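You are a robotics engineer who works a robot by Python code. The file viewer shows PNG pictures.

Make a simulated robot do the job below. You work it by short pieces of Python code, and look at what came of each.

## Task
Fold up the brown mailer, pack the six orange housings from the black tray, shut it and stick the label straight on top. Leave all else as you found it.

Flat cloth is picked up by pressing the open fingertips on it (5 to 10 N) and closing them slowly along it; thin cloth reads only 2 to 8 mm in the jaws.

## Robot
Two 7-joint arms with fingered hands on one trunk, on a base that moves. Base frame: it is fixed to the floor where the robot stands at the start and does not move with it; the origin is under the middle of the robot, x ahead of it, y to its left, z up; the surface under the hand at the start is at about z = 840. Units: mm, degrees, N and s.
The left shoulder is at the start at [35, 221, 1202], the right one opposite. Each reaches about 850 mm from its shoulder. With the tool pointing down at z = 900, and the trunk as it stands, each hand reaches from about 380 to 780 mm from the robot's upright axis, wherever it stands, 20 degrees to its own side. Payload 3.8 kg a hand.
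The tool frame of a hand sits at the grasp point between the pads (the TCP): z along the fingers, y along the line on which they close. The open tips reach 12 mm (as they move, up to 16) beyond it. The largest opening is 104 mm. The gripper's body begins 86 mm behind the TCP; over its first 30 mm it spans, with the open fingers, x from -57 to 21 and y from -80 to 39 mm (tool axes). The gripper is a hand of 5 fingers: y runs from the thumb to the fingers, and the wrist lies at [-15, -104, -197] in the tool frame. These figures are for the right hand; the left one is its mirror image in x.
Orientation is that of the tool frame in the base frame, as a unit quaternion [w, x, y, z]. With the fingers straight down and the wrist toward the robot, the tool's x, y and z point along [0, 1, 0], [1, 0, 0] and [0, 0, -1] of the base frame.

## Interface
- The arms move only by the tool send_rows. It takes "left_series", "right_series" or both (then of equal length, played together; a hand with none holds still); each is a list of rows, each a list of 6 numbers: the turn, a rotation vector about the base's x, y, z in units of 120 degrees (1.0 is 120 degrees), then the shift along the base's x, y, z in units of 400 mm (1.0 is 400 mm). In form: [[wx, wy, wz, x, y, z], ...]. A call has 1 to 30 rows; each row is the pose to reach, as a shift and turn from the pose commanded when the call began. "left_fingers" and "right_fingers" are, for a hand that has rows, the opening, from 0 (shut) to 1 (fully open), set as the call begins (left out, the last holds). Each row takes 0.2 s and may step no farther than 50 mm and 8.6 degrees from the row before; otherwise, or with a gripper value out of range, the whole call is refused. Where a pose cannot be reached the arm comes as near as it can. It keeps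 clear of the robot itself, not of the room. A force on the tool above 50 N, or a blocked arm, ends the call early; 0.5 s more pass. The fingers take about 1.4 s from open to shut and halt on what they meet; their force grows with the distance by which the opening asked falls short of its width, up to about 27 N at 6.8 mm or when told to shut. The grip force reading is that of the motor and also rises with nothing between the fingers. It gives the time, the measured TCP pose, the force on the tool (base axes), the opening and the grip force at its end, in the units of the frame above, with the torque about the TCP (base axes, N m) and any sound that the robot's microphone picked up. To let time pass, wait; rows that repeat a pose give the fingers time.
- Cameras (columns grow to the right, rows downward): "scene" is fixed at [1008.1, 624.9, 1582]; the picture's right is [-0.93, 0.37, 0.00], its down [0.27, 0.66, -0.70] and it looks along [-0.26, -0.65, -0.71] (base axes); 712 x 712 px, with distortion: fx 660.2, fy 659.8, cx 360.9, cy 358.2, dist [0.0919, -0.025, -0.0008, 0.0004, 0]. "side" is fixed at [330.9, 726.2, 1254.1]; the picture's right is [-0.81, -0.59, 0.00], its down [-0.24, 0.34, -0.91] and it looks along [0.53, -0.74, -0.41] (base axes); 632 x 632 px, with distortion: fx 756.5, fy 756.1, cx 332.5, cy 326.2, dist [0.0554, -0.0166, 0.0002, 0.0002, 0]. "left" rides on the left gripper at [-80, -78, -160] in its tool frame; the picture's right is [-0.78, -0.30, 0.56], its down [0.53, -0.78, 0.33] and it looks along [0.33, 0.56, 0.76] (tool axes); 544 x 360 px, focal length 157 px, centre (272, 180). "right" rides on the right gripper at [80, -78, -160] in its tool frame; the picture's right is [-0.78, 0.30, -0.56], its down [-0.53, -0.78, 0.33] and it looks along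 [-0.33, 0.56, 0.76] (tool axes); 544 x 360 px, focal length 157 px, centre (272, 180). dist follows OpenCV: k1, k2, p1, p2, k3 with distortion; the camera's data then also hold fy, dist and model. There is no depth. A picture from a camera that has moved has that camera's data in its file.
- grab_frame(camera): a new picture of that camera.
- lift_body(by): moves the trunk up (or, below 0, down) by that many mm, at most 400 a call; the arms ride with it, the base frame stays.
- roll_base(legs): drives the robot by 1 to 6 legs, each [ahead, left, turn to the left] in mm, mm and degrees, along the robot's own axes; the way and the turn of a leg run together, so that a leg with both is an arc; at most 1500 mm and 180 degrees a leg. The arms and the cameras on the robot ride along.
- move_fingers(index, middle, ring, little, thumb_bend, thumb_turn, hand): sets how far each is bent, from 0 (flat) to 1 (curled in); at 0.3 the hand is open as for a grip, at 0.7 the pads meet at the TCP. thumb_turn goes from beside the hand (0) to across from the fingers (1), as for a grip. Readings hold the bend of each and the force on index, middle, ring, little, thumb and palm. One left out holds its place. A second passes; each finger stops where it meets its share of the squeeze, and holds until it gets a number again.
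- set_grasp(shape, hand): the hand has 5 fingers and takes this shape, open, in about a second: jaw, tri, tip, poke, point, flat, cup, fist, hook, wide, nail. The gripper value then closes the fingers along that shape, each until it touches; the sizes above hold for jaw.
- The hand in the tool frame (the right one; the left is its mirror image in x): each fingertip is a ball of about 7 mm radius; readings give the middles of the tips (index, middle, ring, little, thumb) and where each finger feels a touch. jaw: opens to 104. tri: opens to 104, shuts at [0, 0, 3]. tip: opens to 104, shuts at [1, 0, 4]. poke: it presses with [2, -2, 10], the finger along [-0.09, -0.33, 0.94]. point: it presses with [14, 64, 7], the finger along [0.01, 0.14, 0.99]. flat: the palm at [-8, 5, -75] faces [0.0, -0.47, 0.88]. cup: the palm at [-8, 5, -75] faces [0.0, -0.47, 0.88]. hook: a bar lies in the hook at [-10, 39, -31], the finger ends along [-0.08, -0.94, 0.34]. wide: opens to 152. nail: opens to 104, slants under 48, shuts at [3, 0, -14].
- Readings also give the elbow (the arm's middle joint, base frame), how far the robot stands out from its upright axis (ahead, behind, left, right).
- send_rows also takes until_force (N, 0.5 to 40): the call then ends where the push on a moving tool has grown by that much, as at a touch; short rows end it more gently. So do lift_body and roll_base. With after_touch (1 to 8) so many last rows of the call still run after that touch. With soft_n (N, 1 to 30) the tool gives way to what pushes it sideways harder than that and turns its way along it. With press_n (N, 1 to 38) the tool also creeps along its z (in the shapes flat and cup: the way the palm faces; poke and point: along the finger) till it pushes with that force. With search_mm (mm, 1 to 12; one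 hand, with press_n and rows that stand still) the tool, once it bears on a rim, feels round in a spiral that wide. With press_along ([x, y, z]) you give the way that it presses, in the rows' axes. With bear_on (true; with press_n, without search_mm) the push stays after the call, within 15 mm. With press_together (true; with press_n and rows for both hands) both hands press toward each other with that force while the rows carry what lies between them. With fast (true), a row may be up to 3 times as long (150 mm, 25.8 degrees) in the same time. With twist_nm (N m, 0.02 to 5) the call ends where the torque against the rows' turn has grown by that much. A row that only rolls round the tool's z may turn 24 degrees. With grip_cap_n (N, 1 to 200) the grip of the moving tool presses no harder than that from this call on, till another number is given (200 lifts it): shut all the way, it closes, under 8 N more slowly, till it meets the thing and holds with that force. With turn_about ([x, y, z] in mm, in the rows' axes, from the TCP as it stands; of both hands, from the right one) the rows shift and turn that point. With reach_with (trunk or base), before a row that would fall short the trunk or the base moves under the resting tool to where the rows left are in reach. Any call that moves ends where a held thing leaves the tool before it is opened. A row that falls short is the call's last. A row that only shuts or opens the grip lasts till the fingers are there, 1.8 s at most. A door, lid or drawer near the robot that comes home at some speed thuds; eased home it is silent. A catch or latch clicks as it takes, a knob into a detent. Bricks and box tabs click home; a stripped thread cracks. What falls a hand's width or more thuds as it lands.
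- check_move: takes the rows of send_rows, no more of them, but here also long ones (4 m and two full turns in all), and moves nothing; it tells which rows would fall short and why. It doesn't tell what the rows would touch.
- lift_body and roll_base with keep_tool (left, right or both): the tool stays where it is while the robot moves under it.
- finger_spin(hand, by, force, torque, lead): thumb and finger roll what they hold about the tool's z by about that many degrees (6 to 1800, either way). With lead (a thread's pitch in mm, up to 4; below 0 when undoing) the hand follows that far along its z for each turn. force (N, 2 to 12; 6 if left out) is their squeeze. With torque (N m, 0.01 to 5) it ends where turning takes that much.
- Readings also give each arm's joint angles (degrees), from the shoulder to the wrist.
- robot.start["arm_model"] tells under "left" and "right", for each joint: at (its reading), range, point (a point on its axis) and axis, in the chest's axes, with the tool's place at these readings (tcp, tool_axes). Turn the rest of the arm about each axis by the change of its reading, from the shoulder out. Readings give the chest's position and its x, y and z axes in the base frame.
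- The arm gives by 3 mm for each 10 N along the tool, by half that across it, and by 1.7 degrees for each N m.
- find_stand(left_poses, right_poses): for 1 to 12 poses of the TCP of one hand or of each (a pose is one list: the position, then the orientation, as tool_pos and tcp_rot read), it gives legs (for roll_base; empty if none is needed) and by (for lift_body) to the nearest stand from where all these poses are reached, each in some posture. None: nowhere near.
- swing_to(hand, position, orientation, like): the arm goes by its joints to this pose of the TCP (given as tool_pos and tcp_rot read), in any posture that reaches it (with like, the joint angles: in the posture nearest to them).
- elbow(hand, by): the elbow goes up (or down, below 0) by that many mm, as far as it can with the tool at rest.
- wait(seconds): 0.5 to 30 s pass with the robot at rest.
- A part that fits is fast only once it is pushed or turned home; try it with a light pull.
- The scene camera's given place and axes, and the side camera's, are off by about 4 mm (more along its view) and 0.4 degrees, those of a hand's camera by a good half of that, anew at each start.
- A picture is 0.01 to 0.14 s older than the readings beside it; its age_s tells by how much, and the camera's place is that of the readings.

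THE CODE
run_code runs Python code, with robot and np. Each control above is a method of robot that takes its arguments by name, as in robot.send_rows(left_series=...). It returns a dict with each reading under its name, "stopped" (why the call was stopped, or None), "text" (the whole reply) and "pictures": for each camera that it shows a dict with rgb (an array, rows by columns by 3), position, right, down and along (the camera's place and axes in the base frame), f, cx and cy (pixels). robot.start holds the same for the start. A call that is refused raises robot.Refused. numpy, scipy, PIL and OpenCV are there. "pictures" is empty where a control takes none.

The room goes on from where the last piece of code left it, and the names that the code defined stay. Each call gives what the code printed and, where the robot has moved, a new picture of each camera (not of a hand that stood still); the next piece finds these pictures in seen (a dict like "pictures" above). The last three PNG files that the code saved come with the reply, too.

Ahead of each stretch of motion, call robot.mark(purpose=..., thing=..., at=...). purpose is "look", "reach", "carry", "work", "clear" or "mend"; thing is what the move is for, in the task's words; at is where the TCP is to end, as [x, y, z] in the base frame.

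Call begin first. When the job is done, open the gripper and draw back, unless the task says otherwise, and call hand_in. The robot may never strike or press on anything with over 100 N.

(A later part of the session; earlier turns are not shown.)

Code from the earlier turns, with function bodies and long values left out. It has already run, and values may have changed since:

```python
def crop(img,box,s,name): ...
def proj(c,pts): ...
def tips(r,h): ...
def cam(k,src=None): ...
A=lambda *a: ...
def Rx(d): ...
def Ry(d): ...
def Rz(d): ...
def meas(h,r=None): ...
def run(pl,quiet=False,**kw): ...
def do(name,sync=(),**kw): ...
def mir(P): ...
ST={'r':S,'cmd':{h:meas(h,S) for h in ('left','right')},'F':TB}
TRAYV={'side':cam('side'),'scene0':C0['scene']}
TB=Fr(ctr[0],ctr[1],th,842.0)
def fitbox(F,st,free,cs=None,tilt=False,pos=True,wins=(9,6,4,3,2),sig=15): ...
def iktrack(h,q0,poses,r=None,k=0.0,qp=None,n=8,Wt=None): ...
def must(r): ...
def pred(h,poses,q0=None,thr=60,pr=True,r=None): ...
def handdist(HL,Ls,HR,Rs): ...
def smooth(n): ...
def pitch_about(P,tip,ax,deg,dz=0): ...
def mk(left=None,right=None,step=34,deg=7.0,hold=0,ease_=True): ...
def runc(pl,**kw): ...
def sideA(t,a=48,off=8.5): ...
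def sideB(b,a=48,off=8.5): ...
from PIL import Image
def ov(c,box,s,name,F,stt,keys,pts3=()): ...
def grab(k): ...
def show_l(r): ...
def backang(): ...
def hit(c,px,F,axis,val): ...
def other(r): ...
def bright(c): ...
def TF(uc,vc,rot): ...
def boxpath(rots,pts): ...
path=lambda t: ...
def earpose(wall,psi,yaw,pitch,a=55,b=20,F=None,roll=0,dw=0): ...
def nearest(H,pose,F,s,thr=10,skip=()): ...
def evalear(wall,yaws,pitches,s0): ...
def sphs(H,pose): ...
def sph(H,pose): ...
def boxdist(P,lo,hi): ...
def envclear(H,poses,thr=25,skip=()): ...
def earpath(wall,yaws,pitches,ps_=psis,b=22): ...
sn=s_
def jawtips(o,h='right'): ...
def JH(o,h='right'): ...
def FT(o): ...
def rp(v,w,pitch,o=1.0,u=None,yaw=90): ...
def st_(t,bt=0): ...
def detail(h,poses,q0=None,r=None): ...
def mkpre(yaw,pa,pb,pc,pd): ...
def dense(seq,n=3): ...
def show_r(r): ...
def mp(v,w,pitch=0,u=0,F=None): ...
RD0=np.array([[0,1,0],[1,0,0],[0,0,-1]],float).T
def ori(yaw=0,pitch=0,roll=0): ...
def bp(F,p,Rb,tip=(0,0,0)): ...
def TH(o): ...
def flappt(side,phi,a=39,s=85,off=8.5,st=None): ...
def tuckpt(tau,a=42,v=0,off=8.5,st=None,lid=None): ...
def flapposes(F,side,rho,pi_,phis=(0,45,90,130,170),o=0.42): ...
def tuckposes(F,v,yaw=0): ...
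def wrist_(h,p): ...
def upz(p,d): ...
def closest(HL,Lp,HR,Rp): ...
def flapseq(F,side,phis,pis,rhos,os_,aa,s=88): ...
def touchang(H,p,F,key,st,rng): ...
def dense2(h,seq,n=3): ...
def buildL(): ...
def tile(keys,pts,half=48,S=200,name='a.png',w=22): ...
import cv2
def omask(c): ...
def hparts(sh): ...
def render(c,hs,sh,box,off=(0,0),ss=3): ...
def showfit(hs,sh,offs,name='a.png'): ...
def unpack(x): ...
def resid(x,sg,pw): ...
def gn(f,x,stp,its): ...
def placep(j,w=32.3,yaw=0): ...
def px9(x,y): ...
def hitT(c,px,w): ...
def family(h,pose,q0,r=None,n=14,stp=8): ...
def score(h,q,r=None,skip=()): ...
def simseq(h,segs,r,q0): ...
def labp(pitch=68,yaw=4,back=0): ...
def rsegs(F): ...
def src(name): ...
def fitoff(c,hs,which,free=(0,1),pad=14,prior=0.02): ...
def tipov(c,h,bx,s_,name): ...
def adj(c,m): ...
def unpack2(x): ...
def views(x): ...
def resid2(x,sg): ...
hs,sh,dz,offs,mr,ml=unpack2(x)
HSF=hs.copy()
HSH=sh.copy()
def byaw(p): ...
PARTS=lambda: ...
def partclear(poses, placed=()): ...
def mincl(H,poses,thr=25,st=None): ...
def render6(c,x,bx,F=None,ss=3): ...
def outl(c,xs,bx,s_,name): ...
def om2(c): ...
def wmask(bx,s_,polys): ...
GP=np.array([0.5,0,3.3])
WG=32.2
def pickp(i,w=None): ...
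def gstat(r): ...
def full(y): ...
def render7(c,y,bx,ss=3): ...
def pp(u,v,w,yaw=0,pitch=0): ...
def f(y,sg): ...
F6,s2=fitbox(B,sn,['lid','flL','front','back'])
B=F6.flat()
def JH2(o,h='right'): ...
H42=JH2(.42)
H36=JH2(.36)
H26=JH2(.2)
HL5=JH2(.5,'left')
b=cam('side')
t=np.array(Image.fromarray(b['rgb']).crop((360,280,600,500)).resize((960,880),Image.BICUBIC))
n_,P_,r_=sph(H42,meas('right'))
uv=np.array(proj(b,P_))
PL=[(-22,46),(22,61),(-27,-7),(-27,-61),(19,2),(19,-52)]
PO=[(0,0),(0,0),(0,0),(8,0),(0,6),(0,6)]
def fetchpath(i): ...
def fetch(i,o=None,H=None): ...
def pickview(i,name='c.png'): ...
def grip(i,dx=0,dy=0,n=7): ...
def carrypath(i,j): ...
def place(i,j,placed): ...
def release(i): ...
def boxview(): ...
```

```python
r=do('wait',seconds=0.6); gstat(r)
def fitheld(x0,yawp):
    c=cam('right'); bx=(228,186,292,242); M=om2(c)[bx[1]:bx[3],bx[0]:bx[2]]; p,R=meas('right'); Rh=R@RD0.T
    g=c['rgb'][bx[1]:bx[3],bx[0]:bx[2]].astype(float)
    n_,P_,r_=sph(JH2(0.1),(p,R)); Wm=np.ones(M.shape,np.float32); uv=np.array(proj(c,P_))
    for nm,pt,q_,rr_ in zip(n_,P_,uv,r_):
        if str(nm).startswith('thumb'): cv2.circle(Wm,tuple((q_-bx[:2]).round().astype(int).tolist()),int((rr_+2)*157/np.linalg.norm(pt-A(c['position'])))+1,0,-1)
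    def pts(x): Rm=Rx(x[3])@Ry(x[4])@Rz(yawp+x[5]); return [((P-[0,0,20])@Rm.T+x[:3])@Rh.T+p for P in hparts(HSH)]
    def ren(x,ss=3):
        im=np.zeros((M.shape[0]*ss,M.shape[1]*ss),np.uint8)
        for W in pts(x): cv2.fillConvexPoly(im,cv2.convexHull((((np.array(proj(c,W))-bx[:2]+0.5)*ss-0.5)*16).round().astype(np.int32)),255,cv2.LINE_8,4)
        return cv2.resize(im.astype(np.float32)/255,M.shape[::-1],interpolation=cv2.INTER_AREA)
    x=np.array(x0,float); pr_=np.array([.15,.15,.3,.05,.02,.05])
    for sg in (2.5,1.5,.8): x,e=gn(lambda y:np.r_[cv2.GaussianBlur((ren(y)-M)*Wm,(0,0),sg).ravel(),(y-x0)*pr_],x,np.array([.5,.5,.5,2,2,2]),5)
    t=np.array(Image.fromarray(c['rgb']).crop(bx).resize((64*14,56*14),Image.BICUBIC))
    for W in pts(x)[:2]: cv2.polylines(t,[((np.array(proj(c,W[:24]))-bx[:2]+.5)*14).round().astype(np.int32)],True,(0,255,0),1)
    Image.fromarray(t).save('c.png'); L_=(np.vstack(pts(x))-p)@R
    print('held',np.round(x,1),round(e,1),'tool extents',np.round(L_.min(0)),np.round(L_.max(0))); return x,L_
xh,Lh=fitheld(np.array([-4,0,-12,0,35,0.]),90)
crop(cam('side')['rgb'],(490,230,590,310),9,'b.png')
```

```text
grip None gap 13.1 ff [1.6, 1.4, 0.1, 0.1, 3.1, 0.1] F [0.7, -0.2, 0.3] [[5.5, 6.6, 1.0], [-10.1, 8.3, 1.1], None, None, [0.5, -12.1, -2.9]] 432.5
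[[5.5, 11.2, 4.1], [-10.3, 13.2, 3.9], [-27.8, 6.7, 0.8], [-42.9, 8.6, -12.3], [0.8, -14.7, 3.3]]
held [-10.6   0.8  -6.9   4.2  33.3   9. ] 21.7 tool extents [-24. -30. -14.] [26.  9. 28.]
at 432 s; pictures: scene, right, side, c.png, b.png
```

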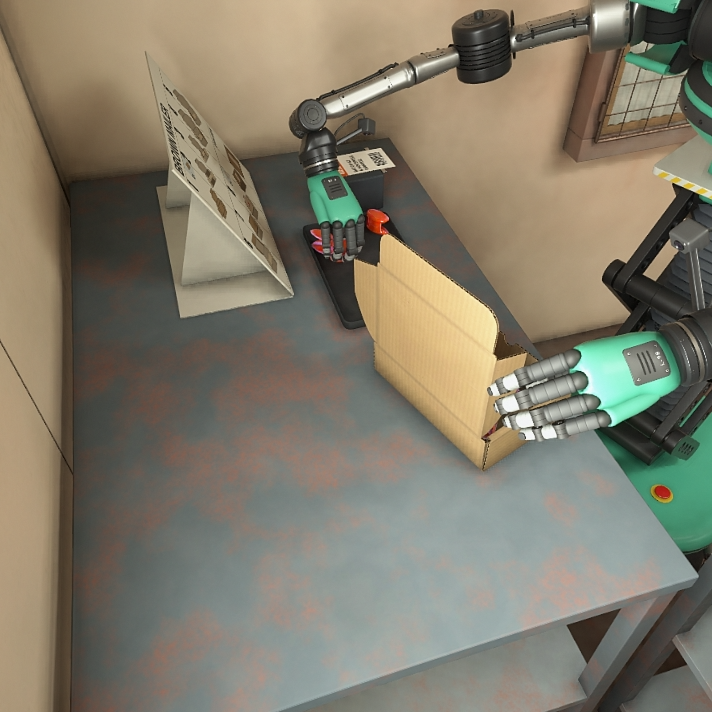

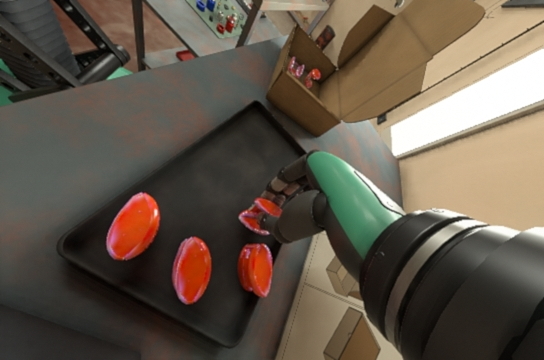

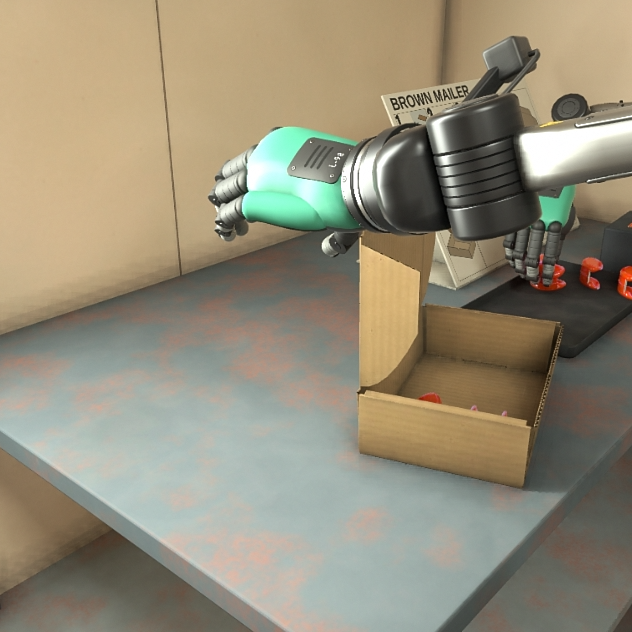

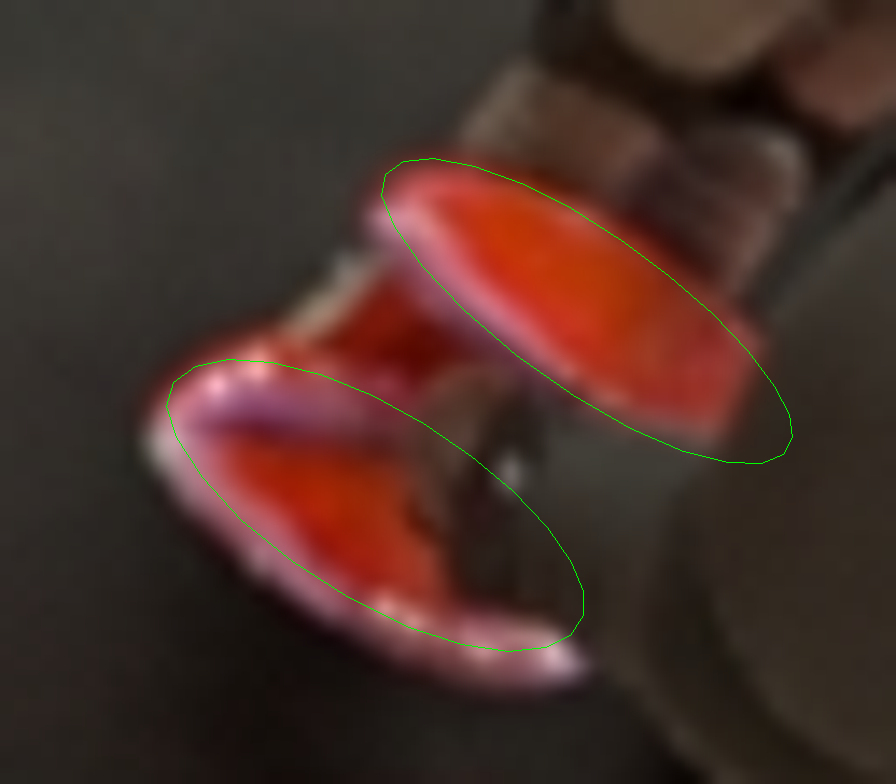

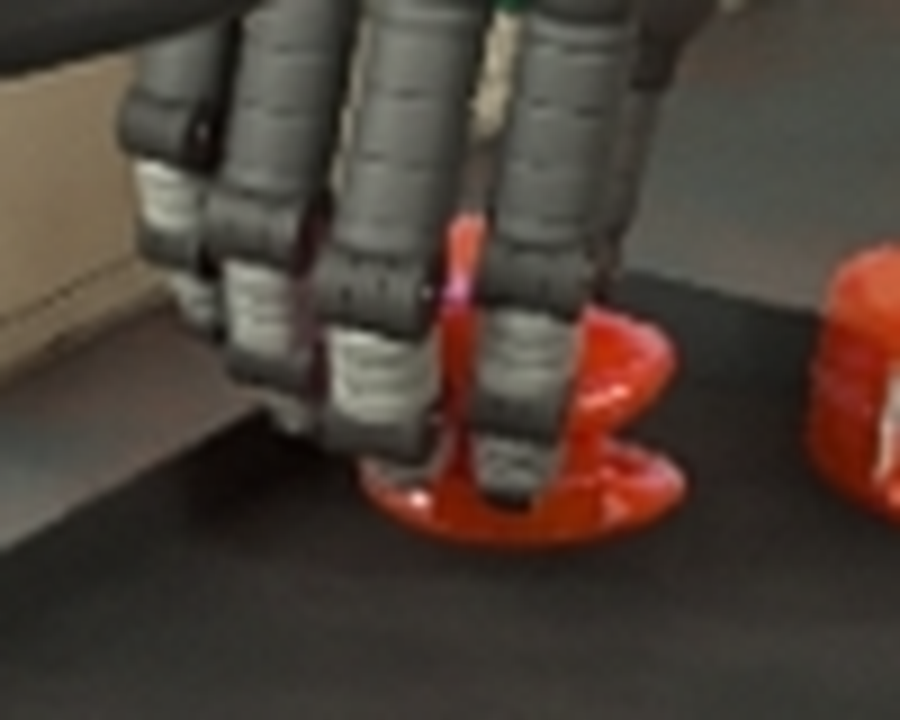

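```python
PC=np.array([0.8,-10.6,6.9])   # housing centre in the tool frame
def ph(u,v,w,yaw=0,pitch=0): return bp(B,[u,v,w],ori(yaw,pitch),PC)
def heldclear(poses,L_,obst=()):
    m=999;m2=999
    for p in poses:
        Q=B.inv(p[0]+L_[::3]@p[1].T)
        for lo,hi in (((-78,-120,0),(78,-110,66)),((-81,-120,0),(-75,120,65)),((76,-162,0),(82,162,270))): m=min(m,boxdist(Q,lo,hi).min())
        for lo,hi in obst: m2=min(m2,boxdist(Q,lo,hi).min())
    return round(m),round(m2)
def handparts(H,poses,obst):
    best=(999,'')
    for p in poses:
        n_,P_,r_=sph(H,p); Q=B.inv(P_)
        for lo,hi in obst:
            d=boxdist(Q,lo,hi)-r_; k=int(np.argmin(d)); best=min(best,(round(float(d[k]),1),str(n_[k])))
    return best
OB=[((-48,22,0),(-2,74,30)),((8,36,0),(37,86,36))]
cur=ST['cmd']['right']; s0=B.inv(cur[0]+cur[1]@PC); y0=byaw(cur)
seq=[upz(cur,26),ph(s0[0]*0.8-6,s0[1]+70,92,y0*0.85,5),ph(-34,-152,104,y0*0.45,14),ph(-4,-60,100,y0*0.1,26),ph(30,-2,70,0,33),ph(36,1,40,0,34),ph(36,1,20.2,0,34)]
pl=mk(right=seq,step=[16,34,40,40,32,22,11],deg=7.8); H12=JH2(.1); H45=JH2(.45)
print(len(pl['right']),mincl(H12,pl['right']),heldclear(pl['right'],Lh,OB),handparts(H12,pl['right'],OB),envclear(H12,pl['right'][3:],thr=12,skip=('hous','tray','table')))
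print(nearest(H45,seq[-1],B,sn,thr=12),handparts(H45,[seq[-1],ph(29,1,21,0,34)],OB))
pred('right',seq,thr=70); print(min(handdist(HL5,[meas('left')]*3,H12,seq[-3:])))
```

```text
20 ('middleM-back', 9.3) (17, 10) (12.1, 'thumbM') {}
{'thumbM-base': 10.9, 'thumbD-base': 2.4, 'indexM-back': 2.9, 'indexD-back': 3.4, 'middleM-back': 1.0, 'middleD-back': 1.5, 'ringM-back': 3.8, 'ringD-back': 4.3, 'indexP-lid': 9.6, 'indexM-lid': 2.7, 'indexD-lid': 3.2, 'middleP-lid': 6.3, 'middleM-lid': 1.0, 'middleD-lid': 1.5, 'ringP-lid': 9.2, 'ringM-lid': 3.1, 'ringD-lid': 3.6, 'thumbD-table': 4.2} (11.6, 'thumbM')
  right q_end [59, 23, -78, 80, -14, -59, 88] margin [93, 46, 66, 39, 46, 32, 81] {}
156
at 432 s; pictures: none, as the robot has not moved
```

```python
seq=seq[:4]+[ph(27,-2,70,0,33),ph(31,1,40,0,34),ph(31,1,20.2,0,34)]
pl=mk(right=seq,step=[16,34,40,40,32,22,11],deg=7.8)
robot.mark(purpose='carry',thing='orange housing 3',at=seq[-1][0].round().tolist())
r=must(run(pl,quiet=True)); gstat(r); other(r); print(np.round(B.inv(meas('right')[0]+meas('right')[1]@PC),1))
xh,Lh=fitheld(xh,90); p,R=meas('right'); Q=B.inv(p+Lh@R.T); print(np.round(Q.min(0)),np.round(Q.max(0)))
crop(cam('side')['rgb'],(380,320,520,440),7,'b.png')
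```

```text
grip None gap 12.2 ff [1.5, 1.9, 0.1, 0.0, 3.7, 0.0] F [-0.6, -0.4, 0.4] [[4.9, 6.9, 0.6], [-10.6, 6.8, 1.7], None, None, [-1.5, -12.6, -1.5]] 436.9
[[5.4, 11.2, 4.2], [-11.4, 11.5, 3.9], [-27.9, 5.8, -0.4], [-42.3, 7.7, -11.6], [0.7, -15.8, 1.7]]
['clock: 436.9']
[29.4  2.6 20.2]
held [-13.8   0.7  -6.6   5.   31.9   4.8] 471.4 tool extents [-25. -33. -14.] [26.  5. 27.]
[ 12. -23.   0.] [41. 28. 37.]
at 437 s; pictures: scene, right, side, c.png, b.png
```

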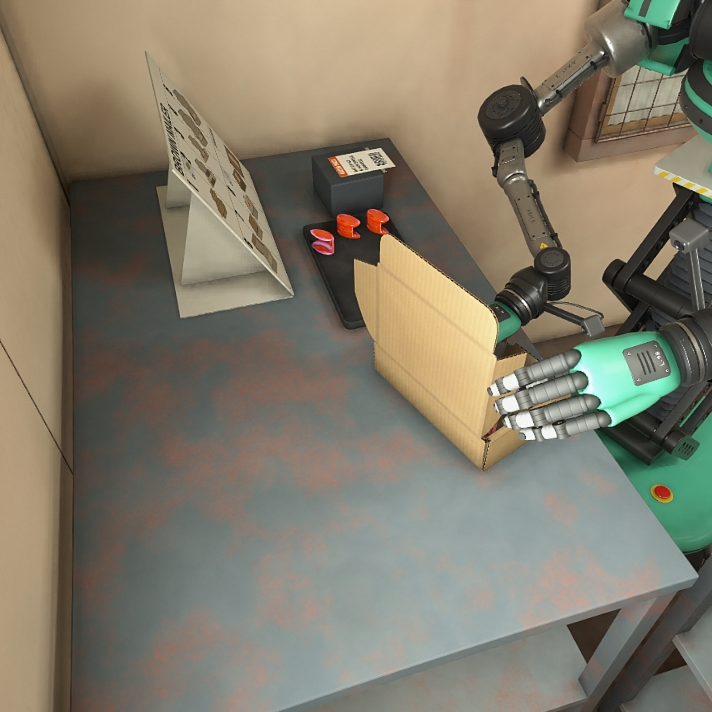

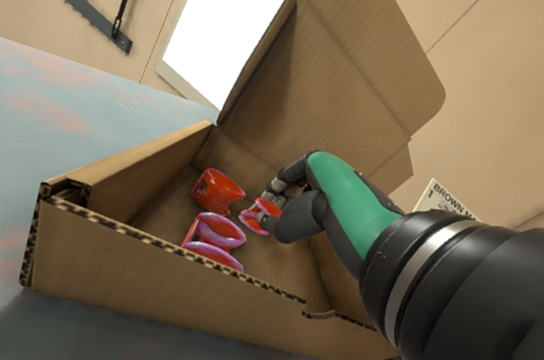

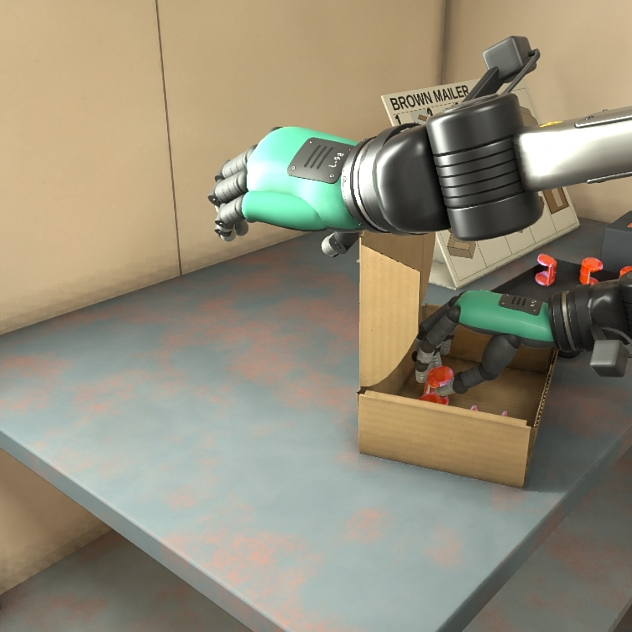

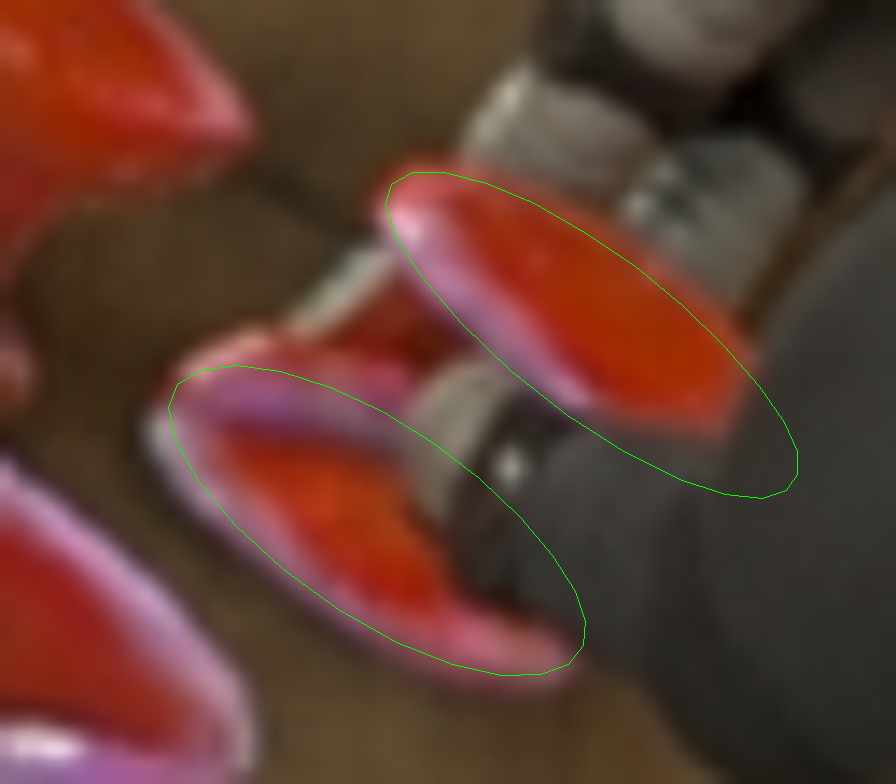

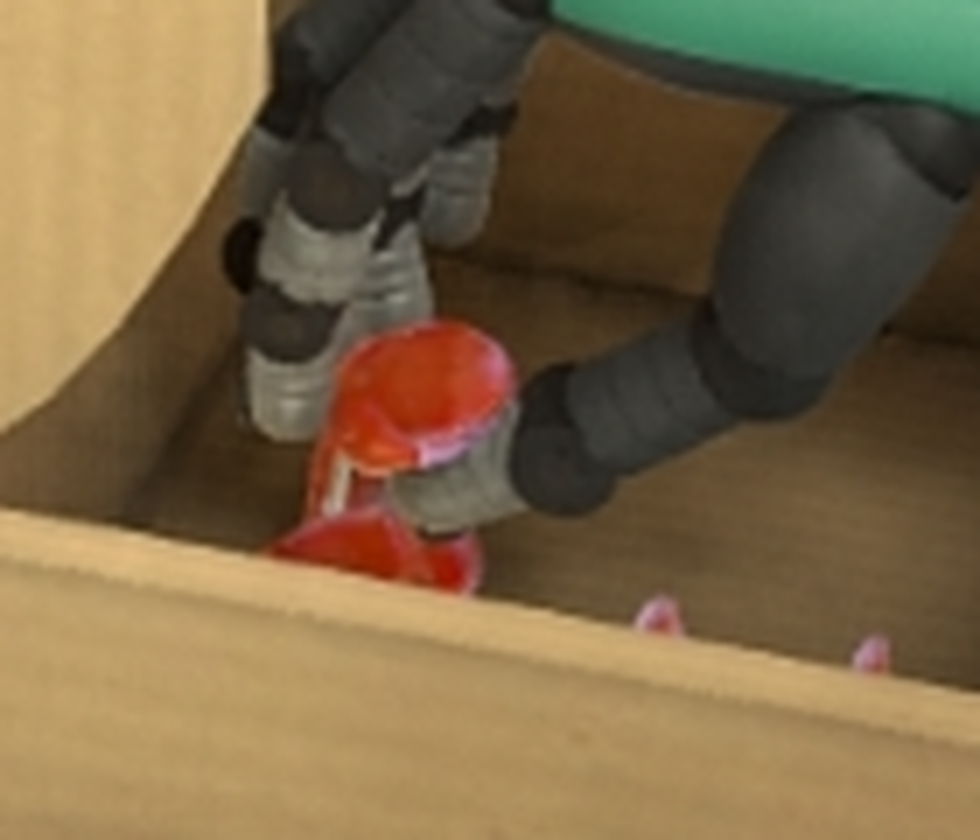

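```python
robot.mark(purpose='clear',thing='orange housing 3',at=upz(ST['cmd']['right'],42)[0].round().tolist())
r=run({'right':[ST['cmd']['right']]},right_fingers=0.42,grip_cap_n=10,quiet=True); gstat(r)
print(np.round([B.inv(p) for p in tips(r,'right')],1).tolist())
crop(cam('side')['rgb'],(380,320,520,440),7,'b.png'); crop(bright(cam('right')),(170,140,330,280),6,'c.png')
```

```text
grip None gap 43.6 ff [0.0, 0.1, 0.0, 0.1, 0.0, 0.0] F [0.2, 0.0, -0.7] None 438.4
[[5.5, 28.4, 4.0], [-10.6, 29.0, 4.3], [-28.2, 29.5, 0.0], [-43.0, 30.3, -12.4], [0.2, -30.0, 2.7]]
[[60.4, 7.2, 43.9], [61.1, -8.9, 43.9], [59.1, -26.5, 47.8], [52.9, -41.3, 58.5], [11.3, 1.9, 12.3]]
at 438 s; pictures: scene, right, side, b.png, c.png
```

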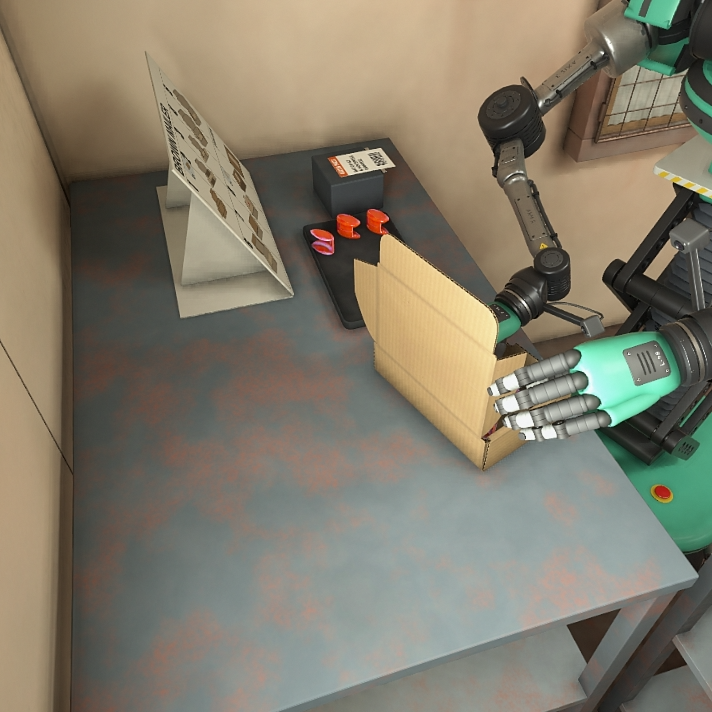

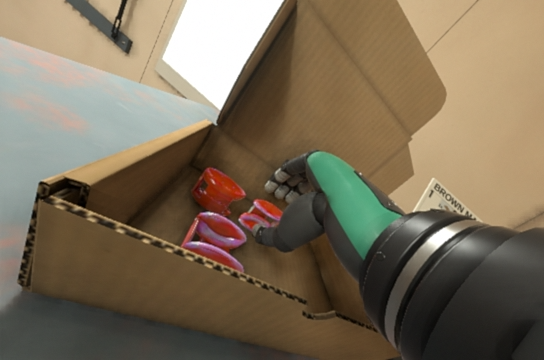

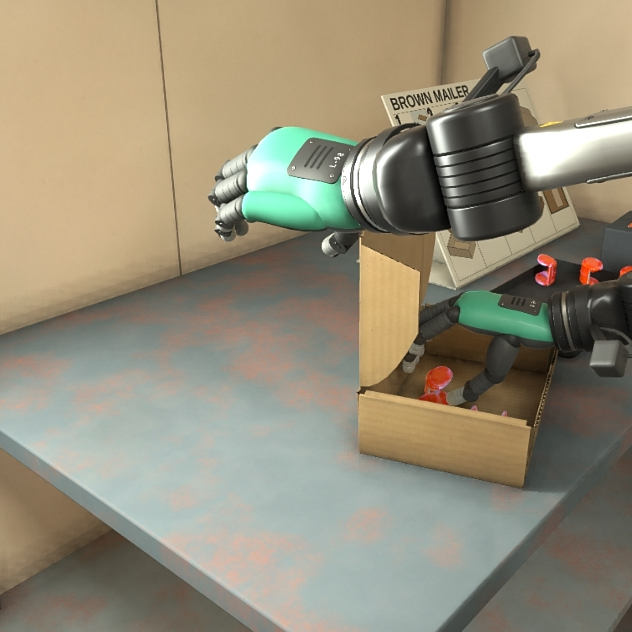

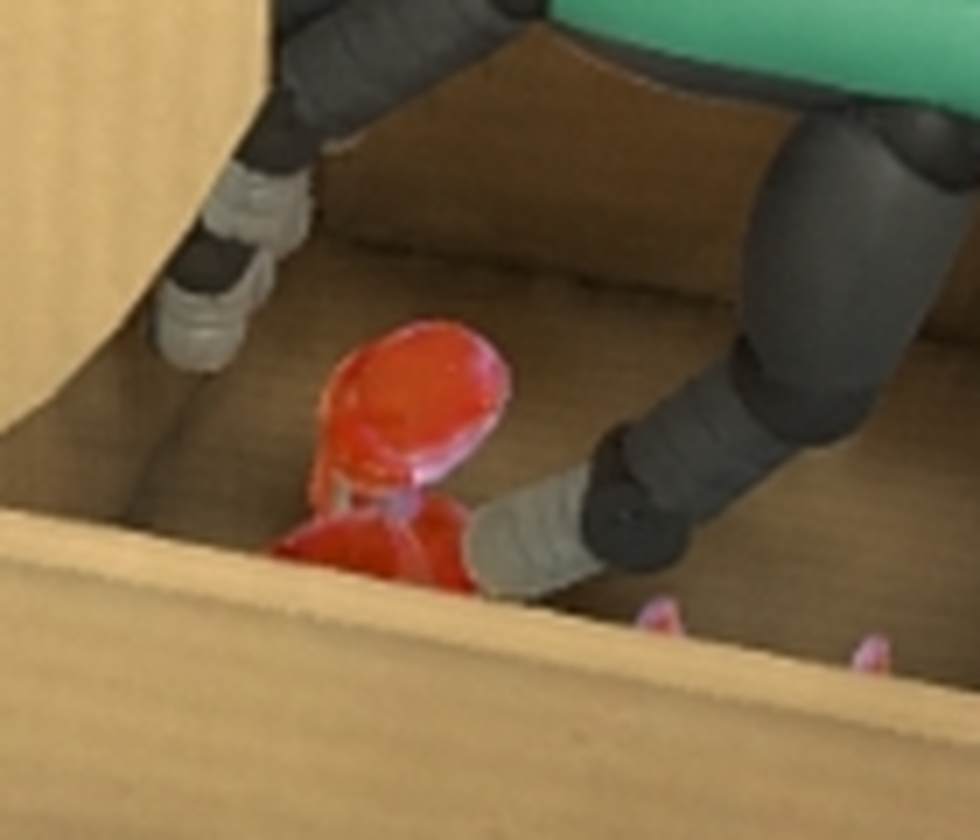

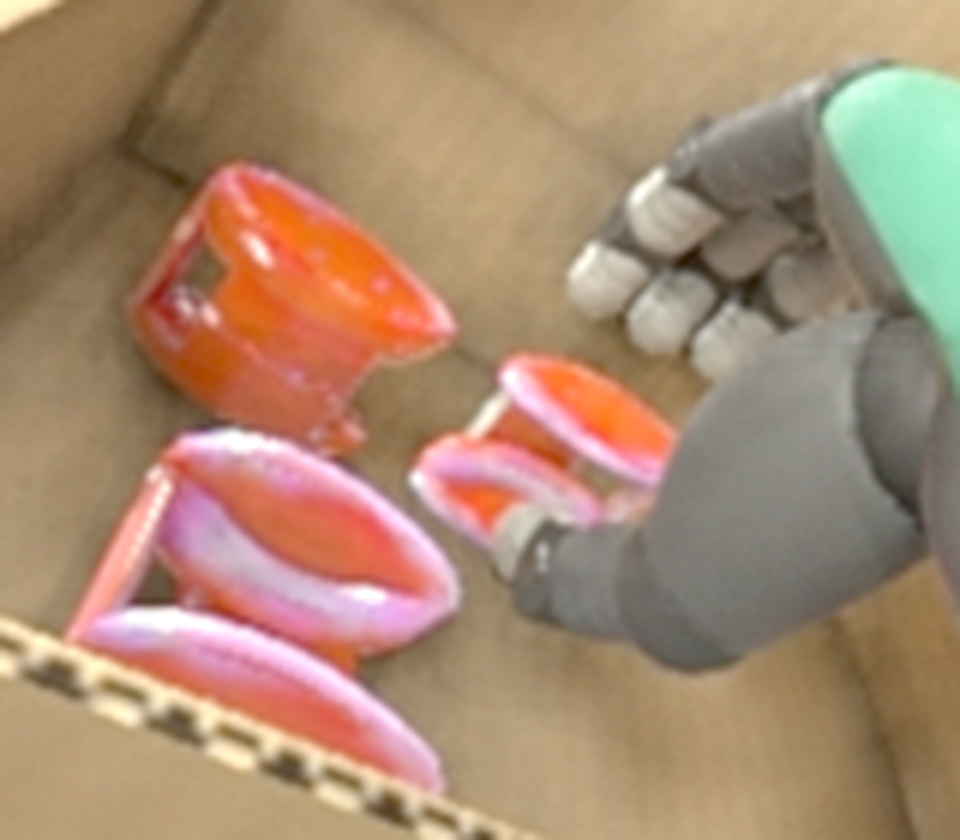

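```python
WG=33.7
def fetch2(i,first,H,o=None):
    cur=ST['cmd']['right']; p=pickp(i); s0=B.inv(p[0]+p[1]@GP); y0=byaw(p)
    seq=first+[pp(-36,-160,100,y0*0.5,4),pp(s0[0]*0.85-5,s0[1]+70,90,y0*0.9),pickp(i,60),pickp(i)]
    pl=mk(right=seq,step=[10,24,38][:len(first)]+[42,44,30,13],deg=7.8)
    m=mincl(H,pl['right'][2:]); ec=envclear(H,pl['right'],thr=12,skip=('hous','tray','table')); print(len(pl['right']),'hand',m,ec,handparts(H,pl['right'][2:],OB)); q=pred('right',seq,thr=70)
    qs=iktrack('right',ST['r']['right_joint angles'],seq); sc=[score('right',x_,skip=('table','tray','parts')) for x_ in qs]
    assert m[1]>1 and not ec and min(s[1] for s in sc)>30, sc
    robot.mark(purpose='reach',thing='orange housing %d'%(nth[0]),at=seq[-1][0].round().tolist())
    r=must(runc(pl,quiet=True,**({} if o is None else dict(right_fingers=o)))); print('at',r['right_force'],r['right_finger forces'],np.round(TB.inv(meas('right')[0]+meas('right')[1]@GP)-[HSF[i][0],HSF[i][1],WG],1),score('right',A(r['right_joint angles']),skip=('table','tray','parts'))); other(r)
    return r
nth=[4]; OB.append(((14,-23,0),(41,28,36)))
HSF[3:,0]+=1.0; HSF[3:,1]-=1.0
cur=ST['cmd']['right']; sh_=lambda d: (cur[0]+B.R@A(d),cur[1])
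r=fetch2(4,[sh_([-11,0,7]),sh_([-17,-3,42]),pp(-12,-62,102,3,20)],H42); pickview(4)
c=cam('right'); TRAYV['r4']=c; Image.fromarray(bright(c)).resize((1088,720)).save('d.png')
```

```text
19 hand ('thumbP-disp', 17.1) {} (7.7, 'thumbD')
  right q_end [60, 83, -72, 87, 101, -38, -22] margin [100, 47, 67, 40, 63, 48, 83] {}
at [0.2, 0.5, -0.3] [0.0, 0.0, 0.0, 0.0, 0.0, 0.0] [-1.7 -0.9 -1.8] (56, 78, 'rwall')
['clock: 442.6']
at 443 s; pictures: scene, right, side, c.png, d.png
```

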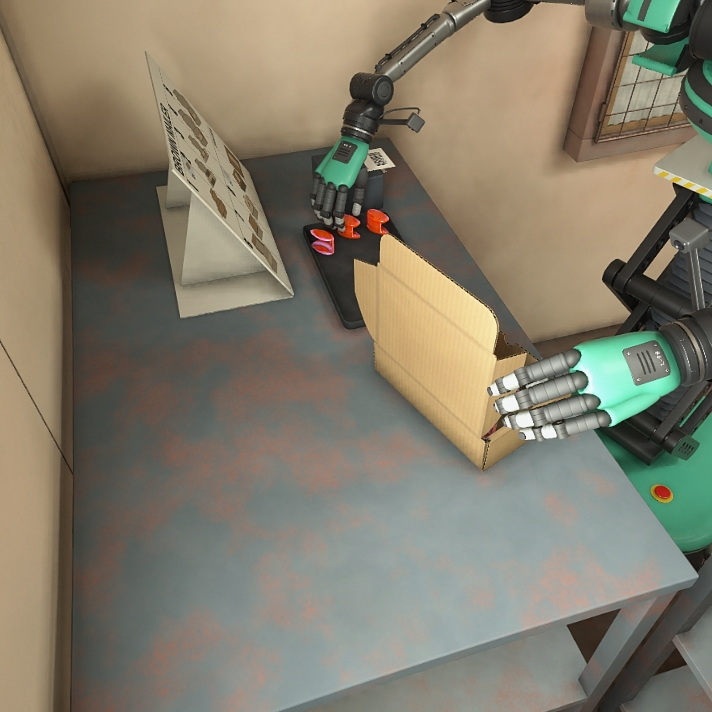

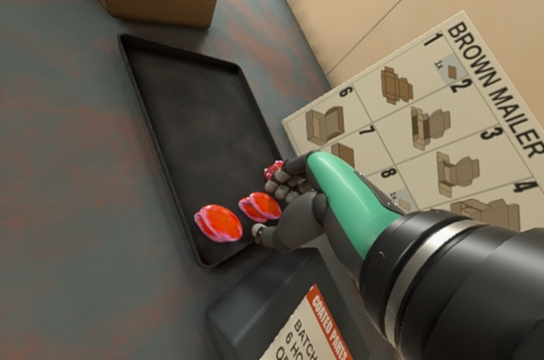

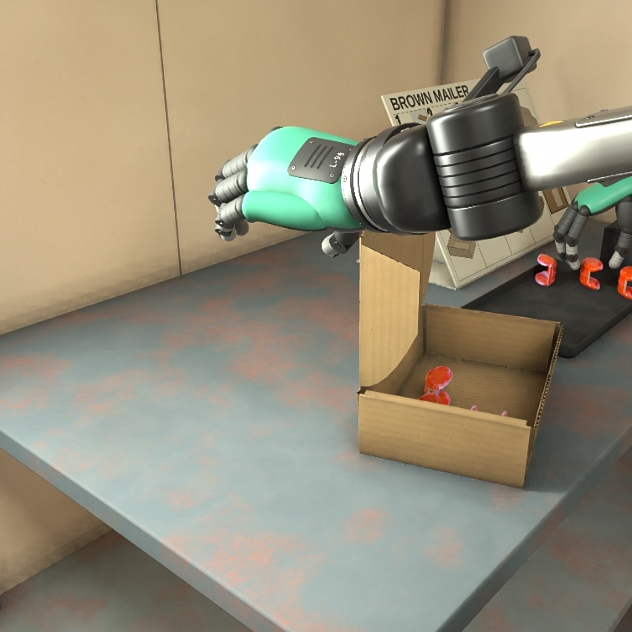

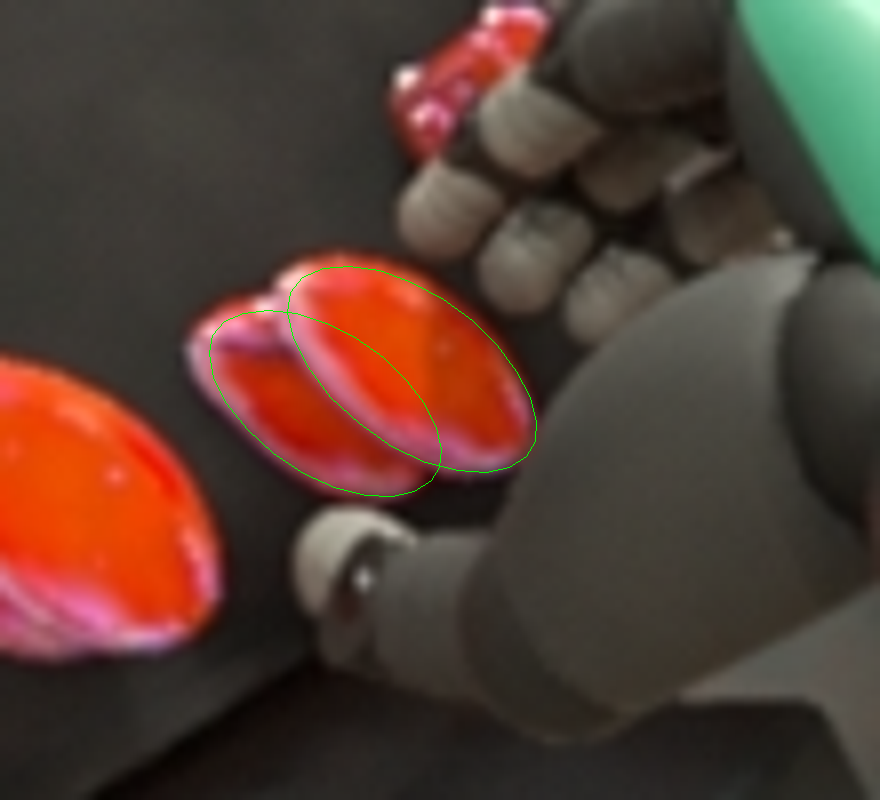

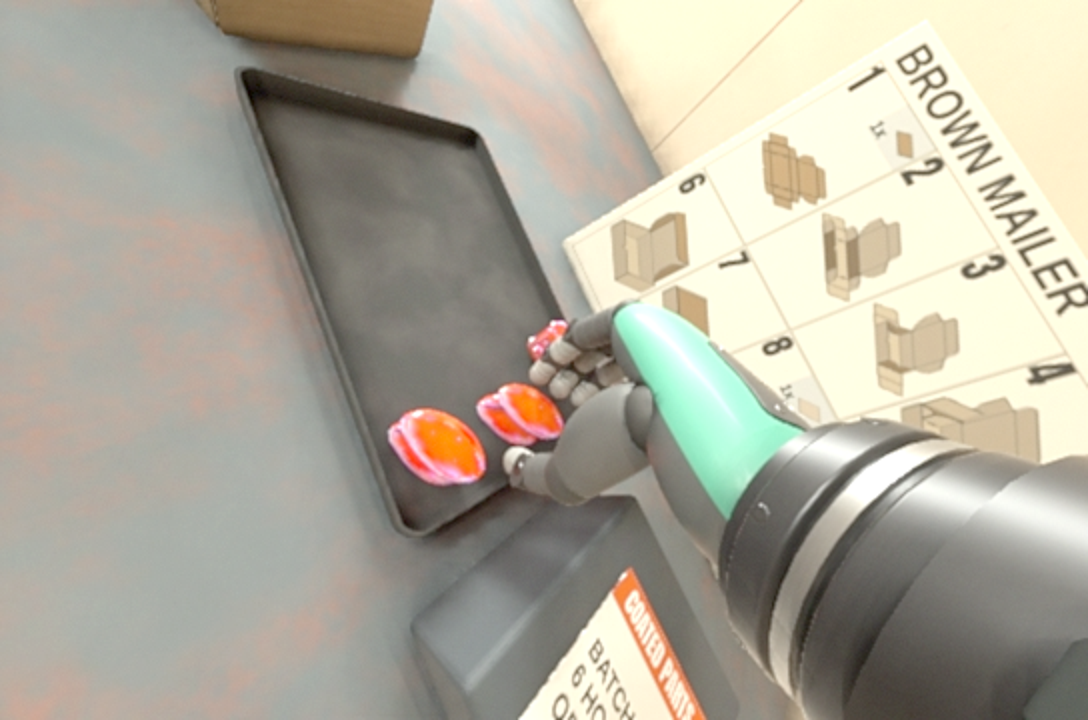

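```python
def grip(dx=0,dy=0,dz=0,n=8):
    cur=ST['cmd']['right']; tg=(cur[0]+cur[1]@A([dx,dy,dz]),cur[1])
    robot.mark(purpose='reach',thing='orange housing %d'%nth[0],at=tg[0].round().tolist())
    r=run({'right':[tg]*n},right_fingers=0.0,grip_cap_n=5.5,quiet=True); gstat(r); print(np.round(TB.inv(meas('right')[0]+meas('right')[1]@GP),1)); return r
r=grip(2.5,0.5,-2.2)
xh,Lh=fitheld(np.array([-2,0,-16,0,5,0.]),90)
crop(cam('side')['rgb'],(545,225,632,305),9,'b.png')
```

```text
grip None gap 17.7 ff [3.8, 1.6, 0.0, 0.0, 5.2, 0.1] F [-0.5, 0.8, -0.7] [[5.5, 8.9, 2.1], [-8.9, 10.2, 1.8], None, None, [0.9, -14.5, 2.1]] 444.7
[[5.7, 14.4, 4.2], [-10.8, 15.4, 3.3], [-28.0, 8.2, -0.5], [-43.1, 10.8, -11.8], [-0.7, -20.6, 4.2]]
[ -88.3 -531.5   33.7]
held [ -2.2   1.  -17.    6.   -0.5  10. ] 403.7 tool extents [-25. -16.  -2.] [27. 12. 36.]
at 445 s; pictures: scene, right, side, c.png, b.png
```

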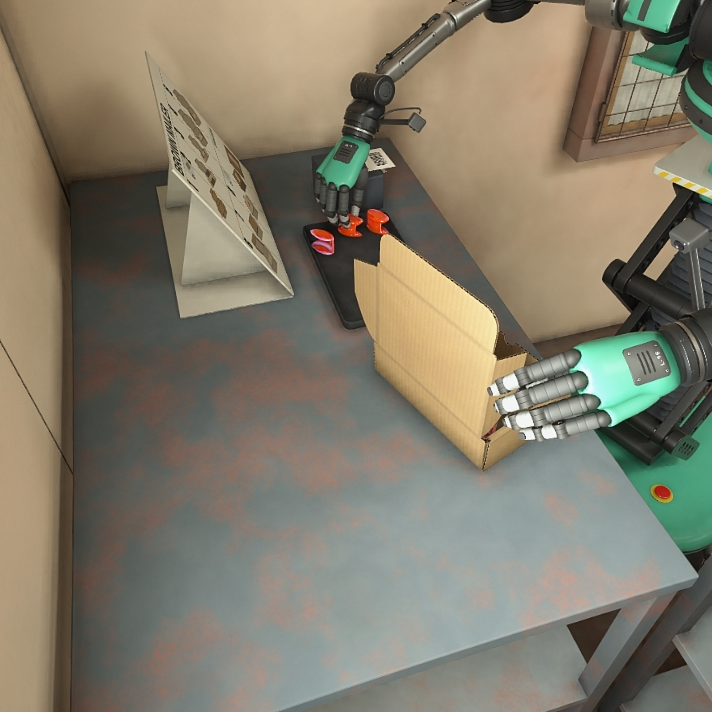

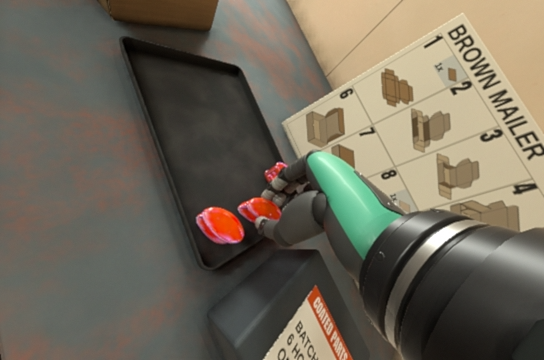

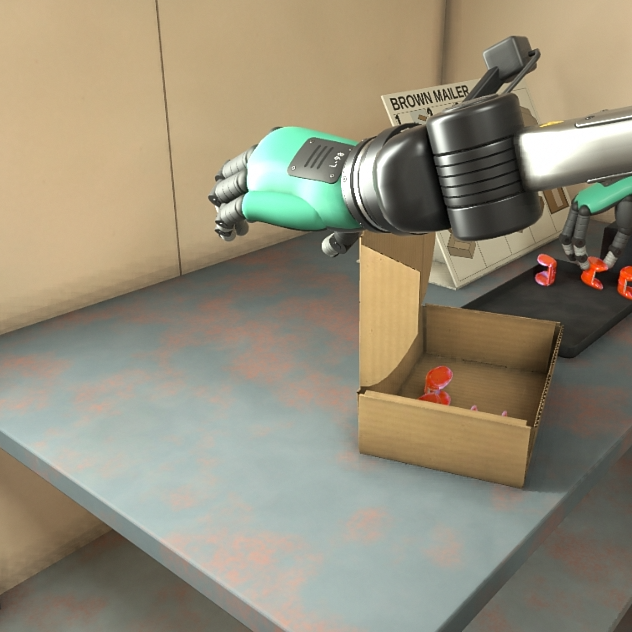

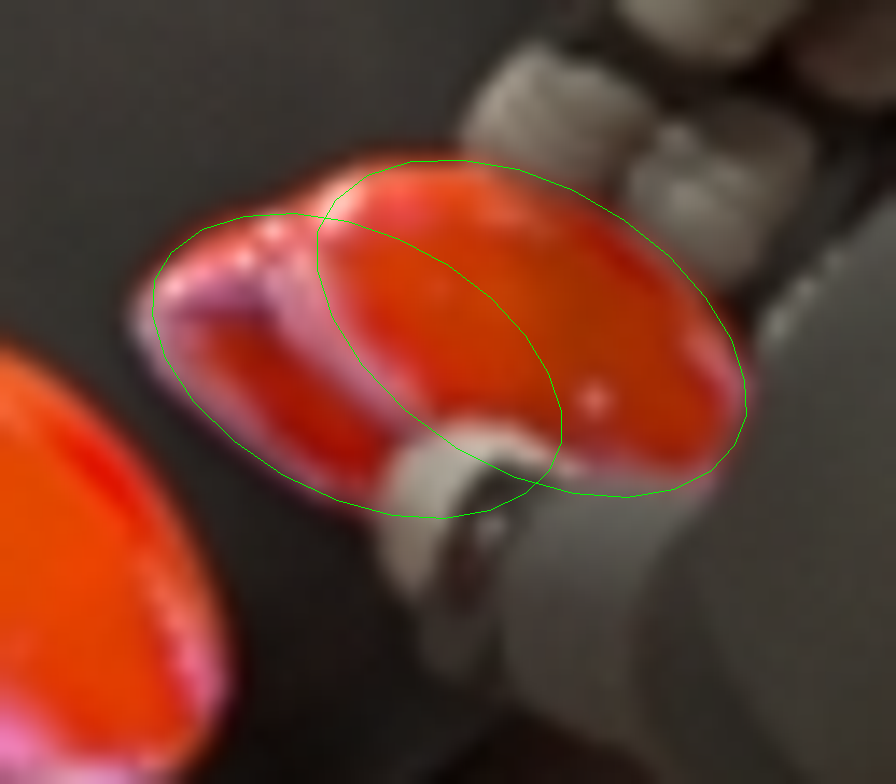

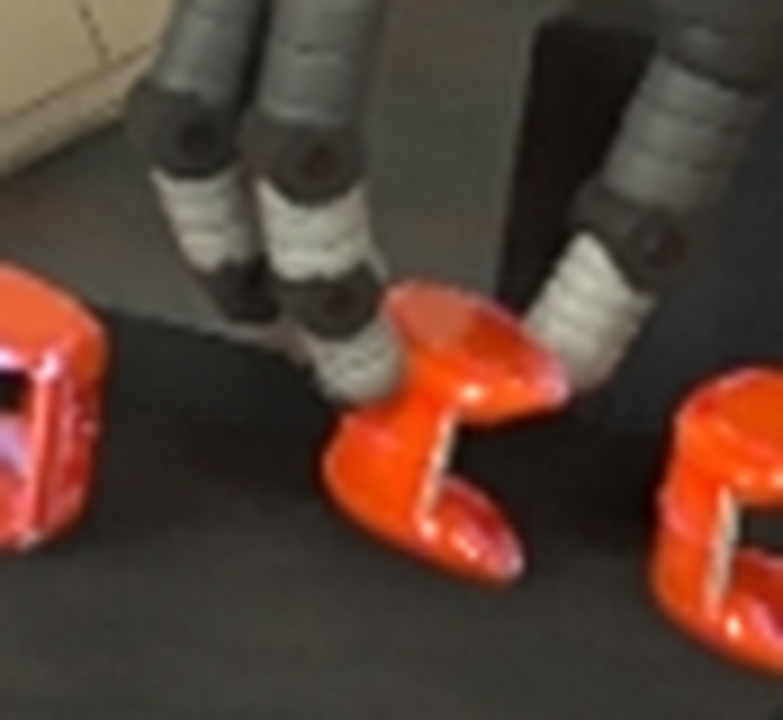

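```python
def carry2(u,v,yw,pt,wc=19.6,go=True):
    cur=ST['cmd']['right']; s0=B.inv(cur[0]+cur[1]@PC); y0=byaw(cur)
    seq=[upz(cur,24),ph(s0[0]*0.8-6,s0[1]+80,88,y0*0.85),ph(-32,-156,99,y0*0.45,pt*.3),ph(-26 if u<0 else -8,-66 if v>-40 else -84,97,y0*0.12+yw*.5,pt*.6),ph(u if u<0 else u-4,v-3,70,yw,pt),ph(u,v,40,yw,pt),ph(u,v,wc,yw,pt)]
    pl=mk(right=seq,step=[16,36,42,40,32,22,11],deg=7.8)
    m=mincl(H26,pl['right']); pc=heldclear(pl['right'],Lh,OB); hp=handparts(H26,pl['right'],OB); ec=envclear(H26,pl['right'][3:],thr=12,skip=('hous','tray','table'))
    print(len(pl['right']),'hand',m,'part',pc,hp,ec,'open',mincl(H36,seq[-2:]),handparts(H36,seq[-1:],OB))
    qs=iktrack('right',ST['r']['right_joint angles'],seq); sc=[score('right',x_,skip=('table','tray','parts')) for x_ in qs]
    assert m[1]>2 and pc[0]>6 and pc[1]>=3 and not ec and min(s[1] for s in sc)>30 and min(s[0] for s in sc)>5, sc
    if not go: return
    robot.mark(purpose='carry',thing='orange housing %d'%nth[0],at=seq[-1][0].round().tolist())
    r=must(run(pl,quiet=True)); gstat(r); print(np.round(B.inv(meas('right')[0]+meas('right')[1]@PC),1)); other(r)
    return r
def release(o=0.36):
    robot.mark(purpose='clear',thing='orange housing %d'%nth[0],at=upz(ST['cmd']['right'],42)[0].round().tolist())
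    r=run({'right':[ST['cmd']['right']]},right_fingers=o,grip_cap_n=10,quiet=True); gstat(r); return r
PC=np.array([1,-2.2,17.])
r=carry2(20,-54,-2,6,wc=20.3)
crop(cam('side')['rgb'],(380,300,560,440),5.5,'b.png'); crop(bright(cam('right')),(170,110,330,280),5.5,'c.png')
```

```text
17 hand ('littleM-brR', 4.0) part (13, 5) (19.4, 'indexD') {} open ('middleP-lid', 3.5) (20.5, 'indexD')
grip None gap 15.9 ff [4.2, 1.9, 0.1, 0.1, 5.6, 0.1] F [0.2, 0.8, 2.5] [[5.5, 9.5, 2.9], [-8.8, 9.3, 3.3], None, None, [-0.1, -15.8, 2.7]] 448.5
[[5.7, 14.4, 4.2], [-10.8, 15.4, 3.3], [-28.0, 8.2, -0.5], [-43.1, 10.8, -11.8], [-0.0, -20.3, 3.0]]
[ 19.9 -51.6  19.6]
['clock: 448.5']
at 448 s; pictures: scene, right, side, b.png, c.png
```

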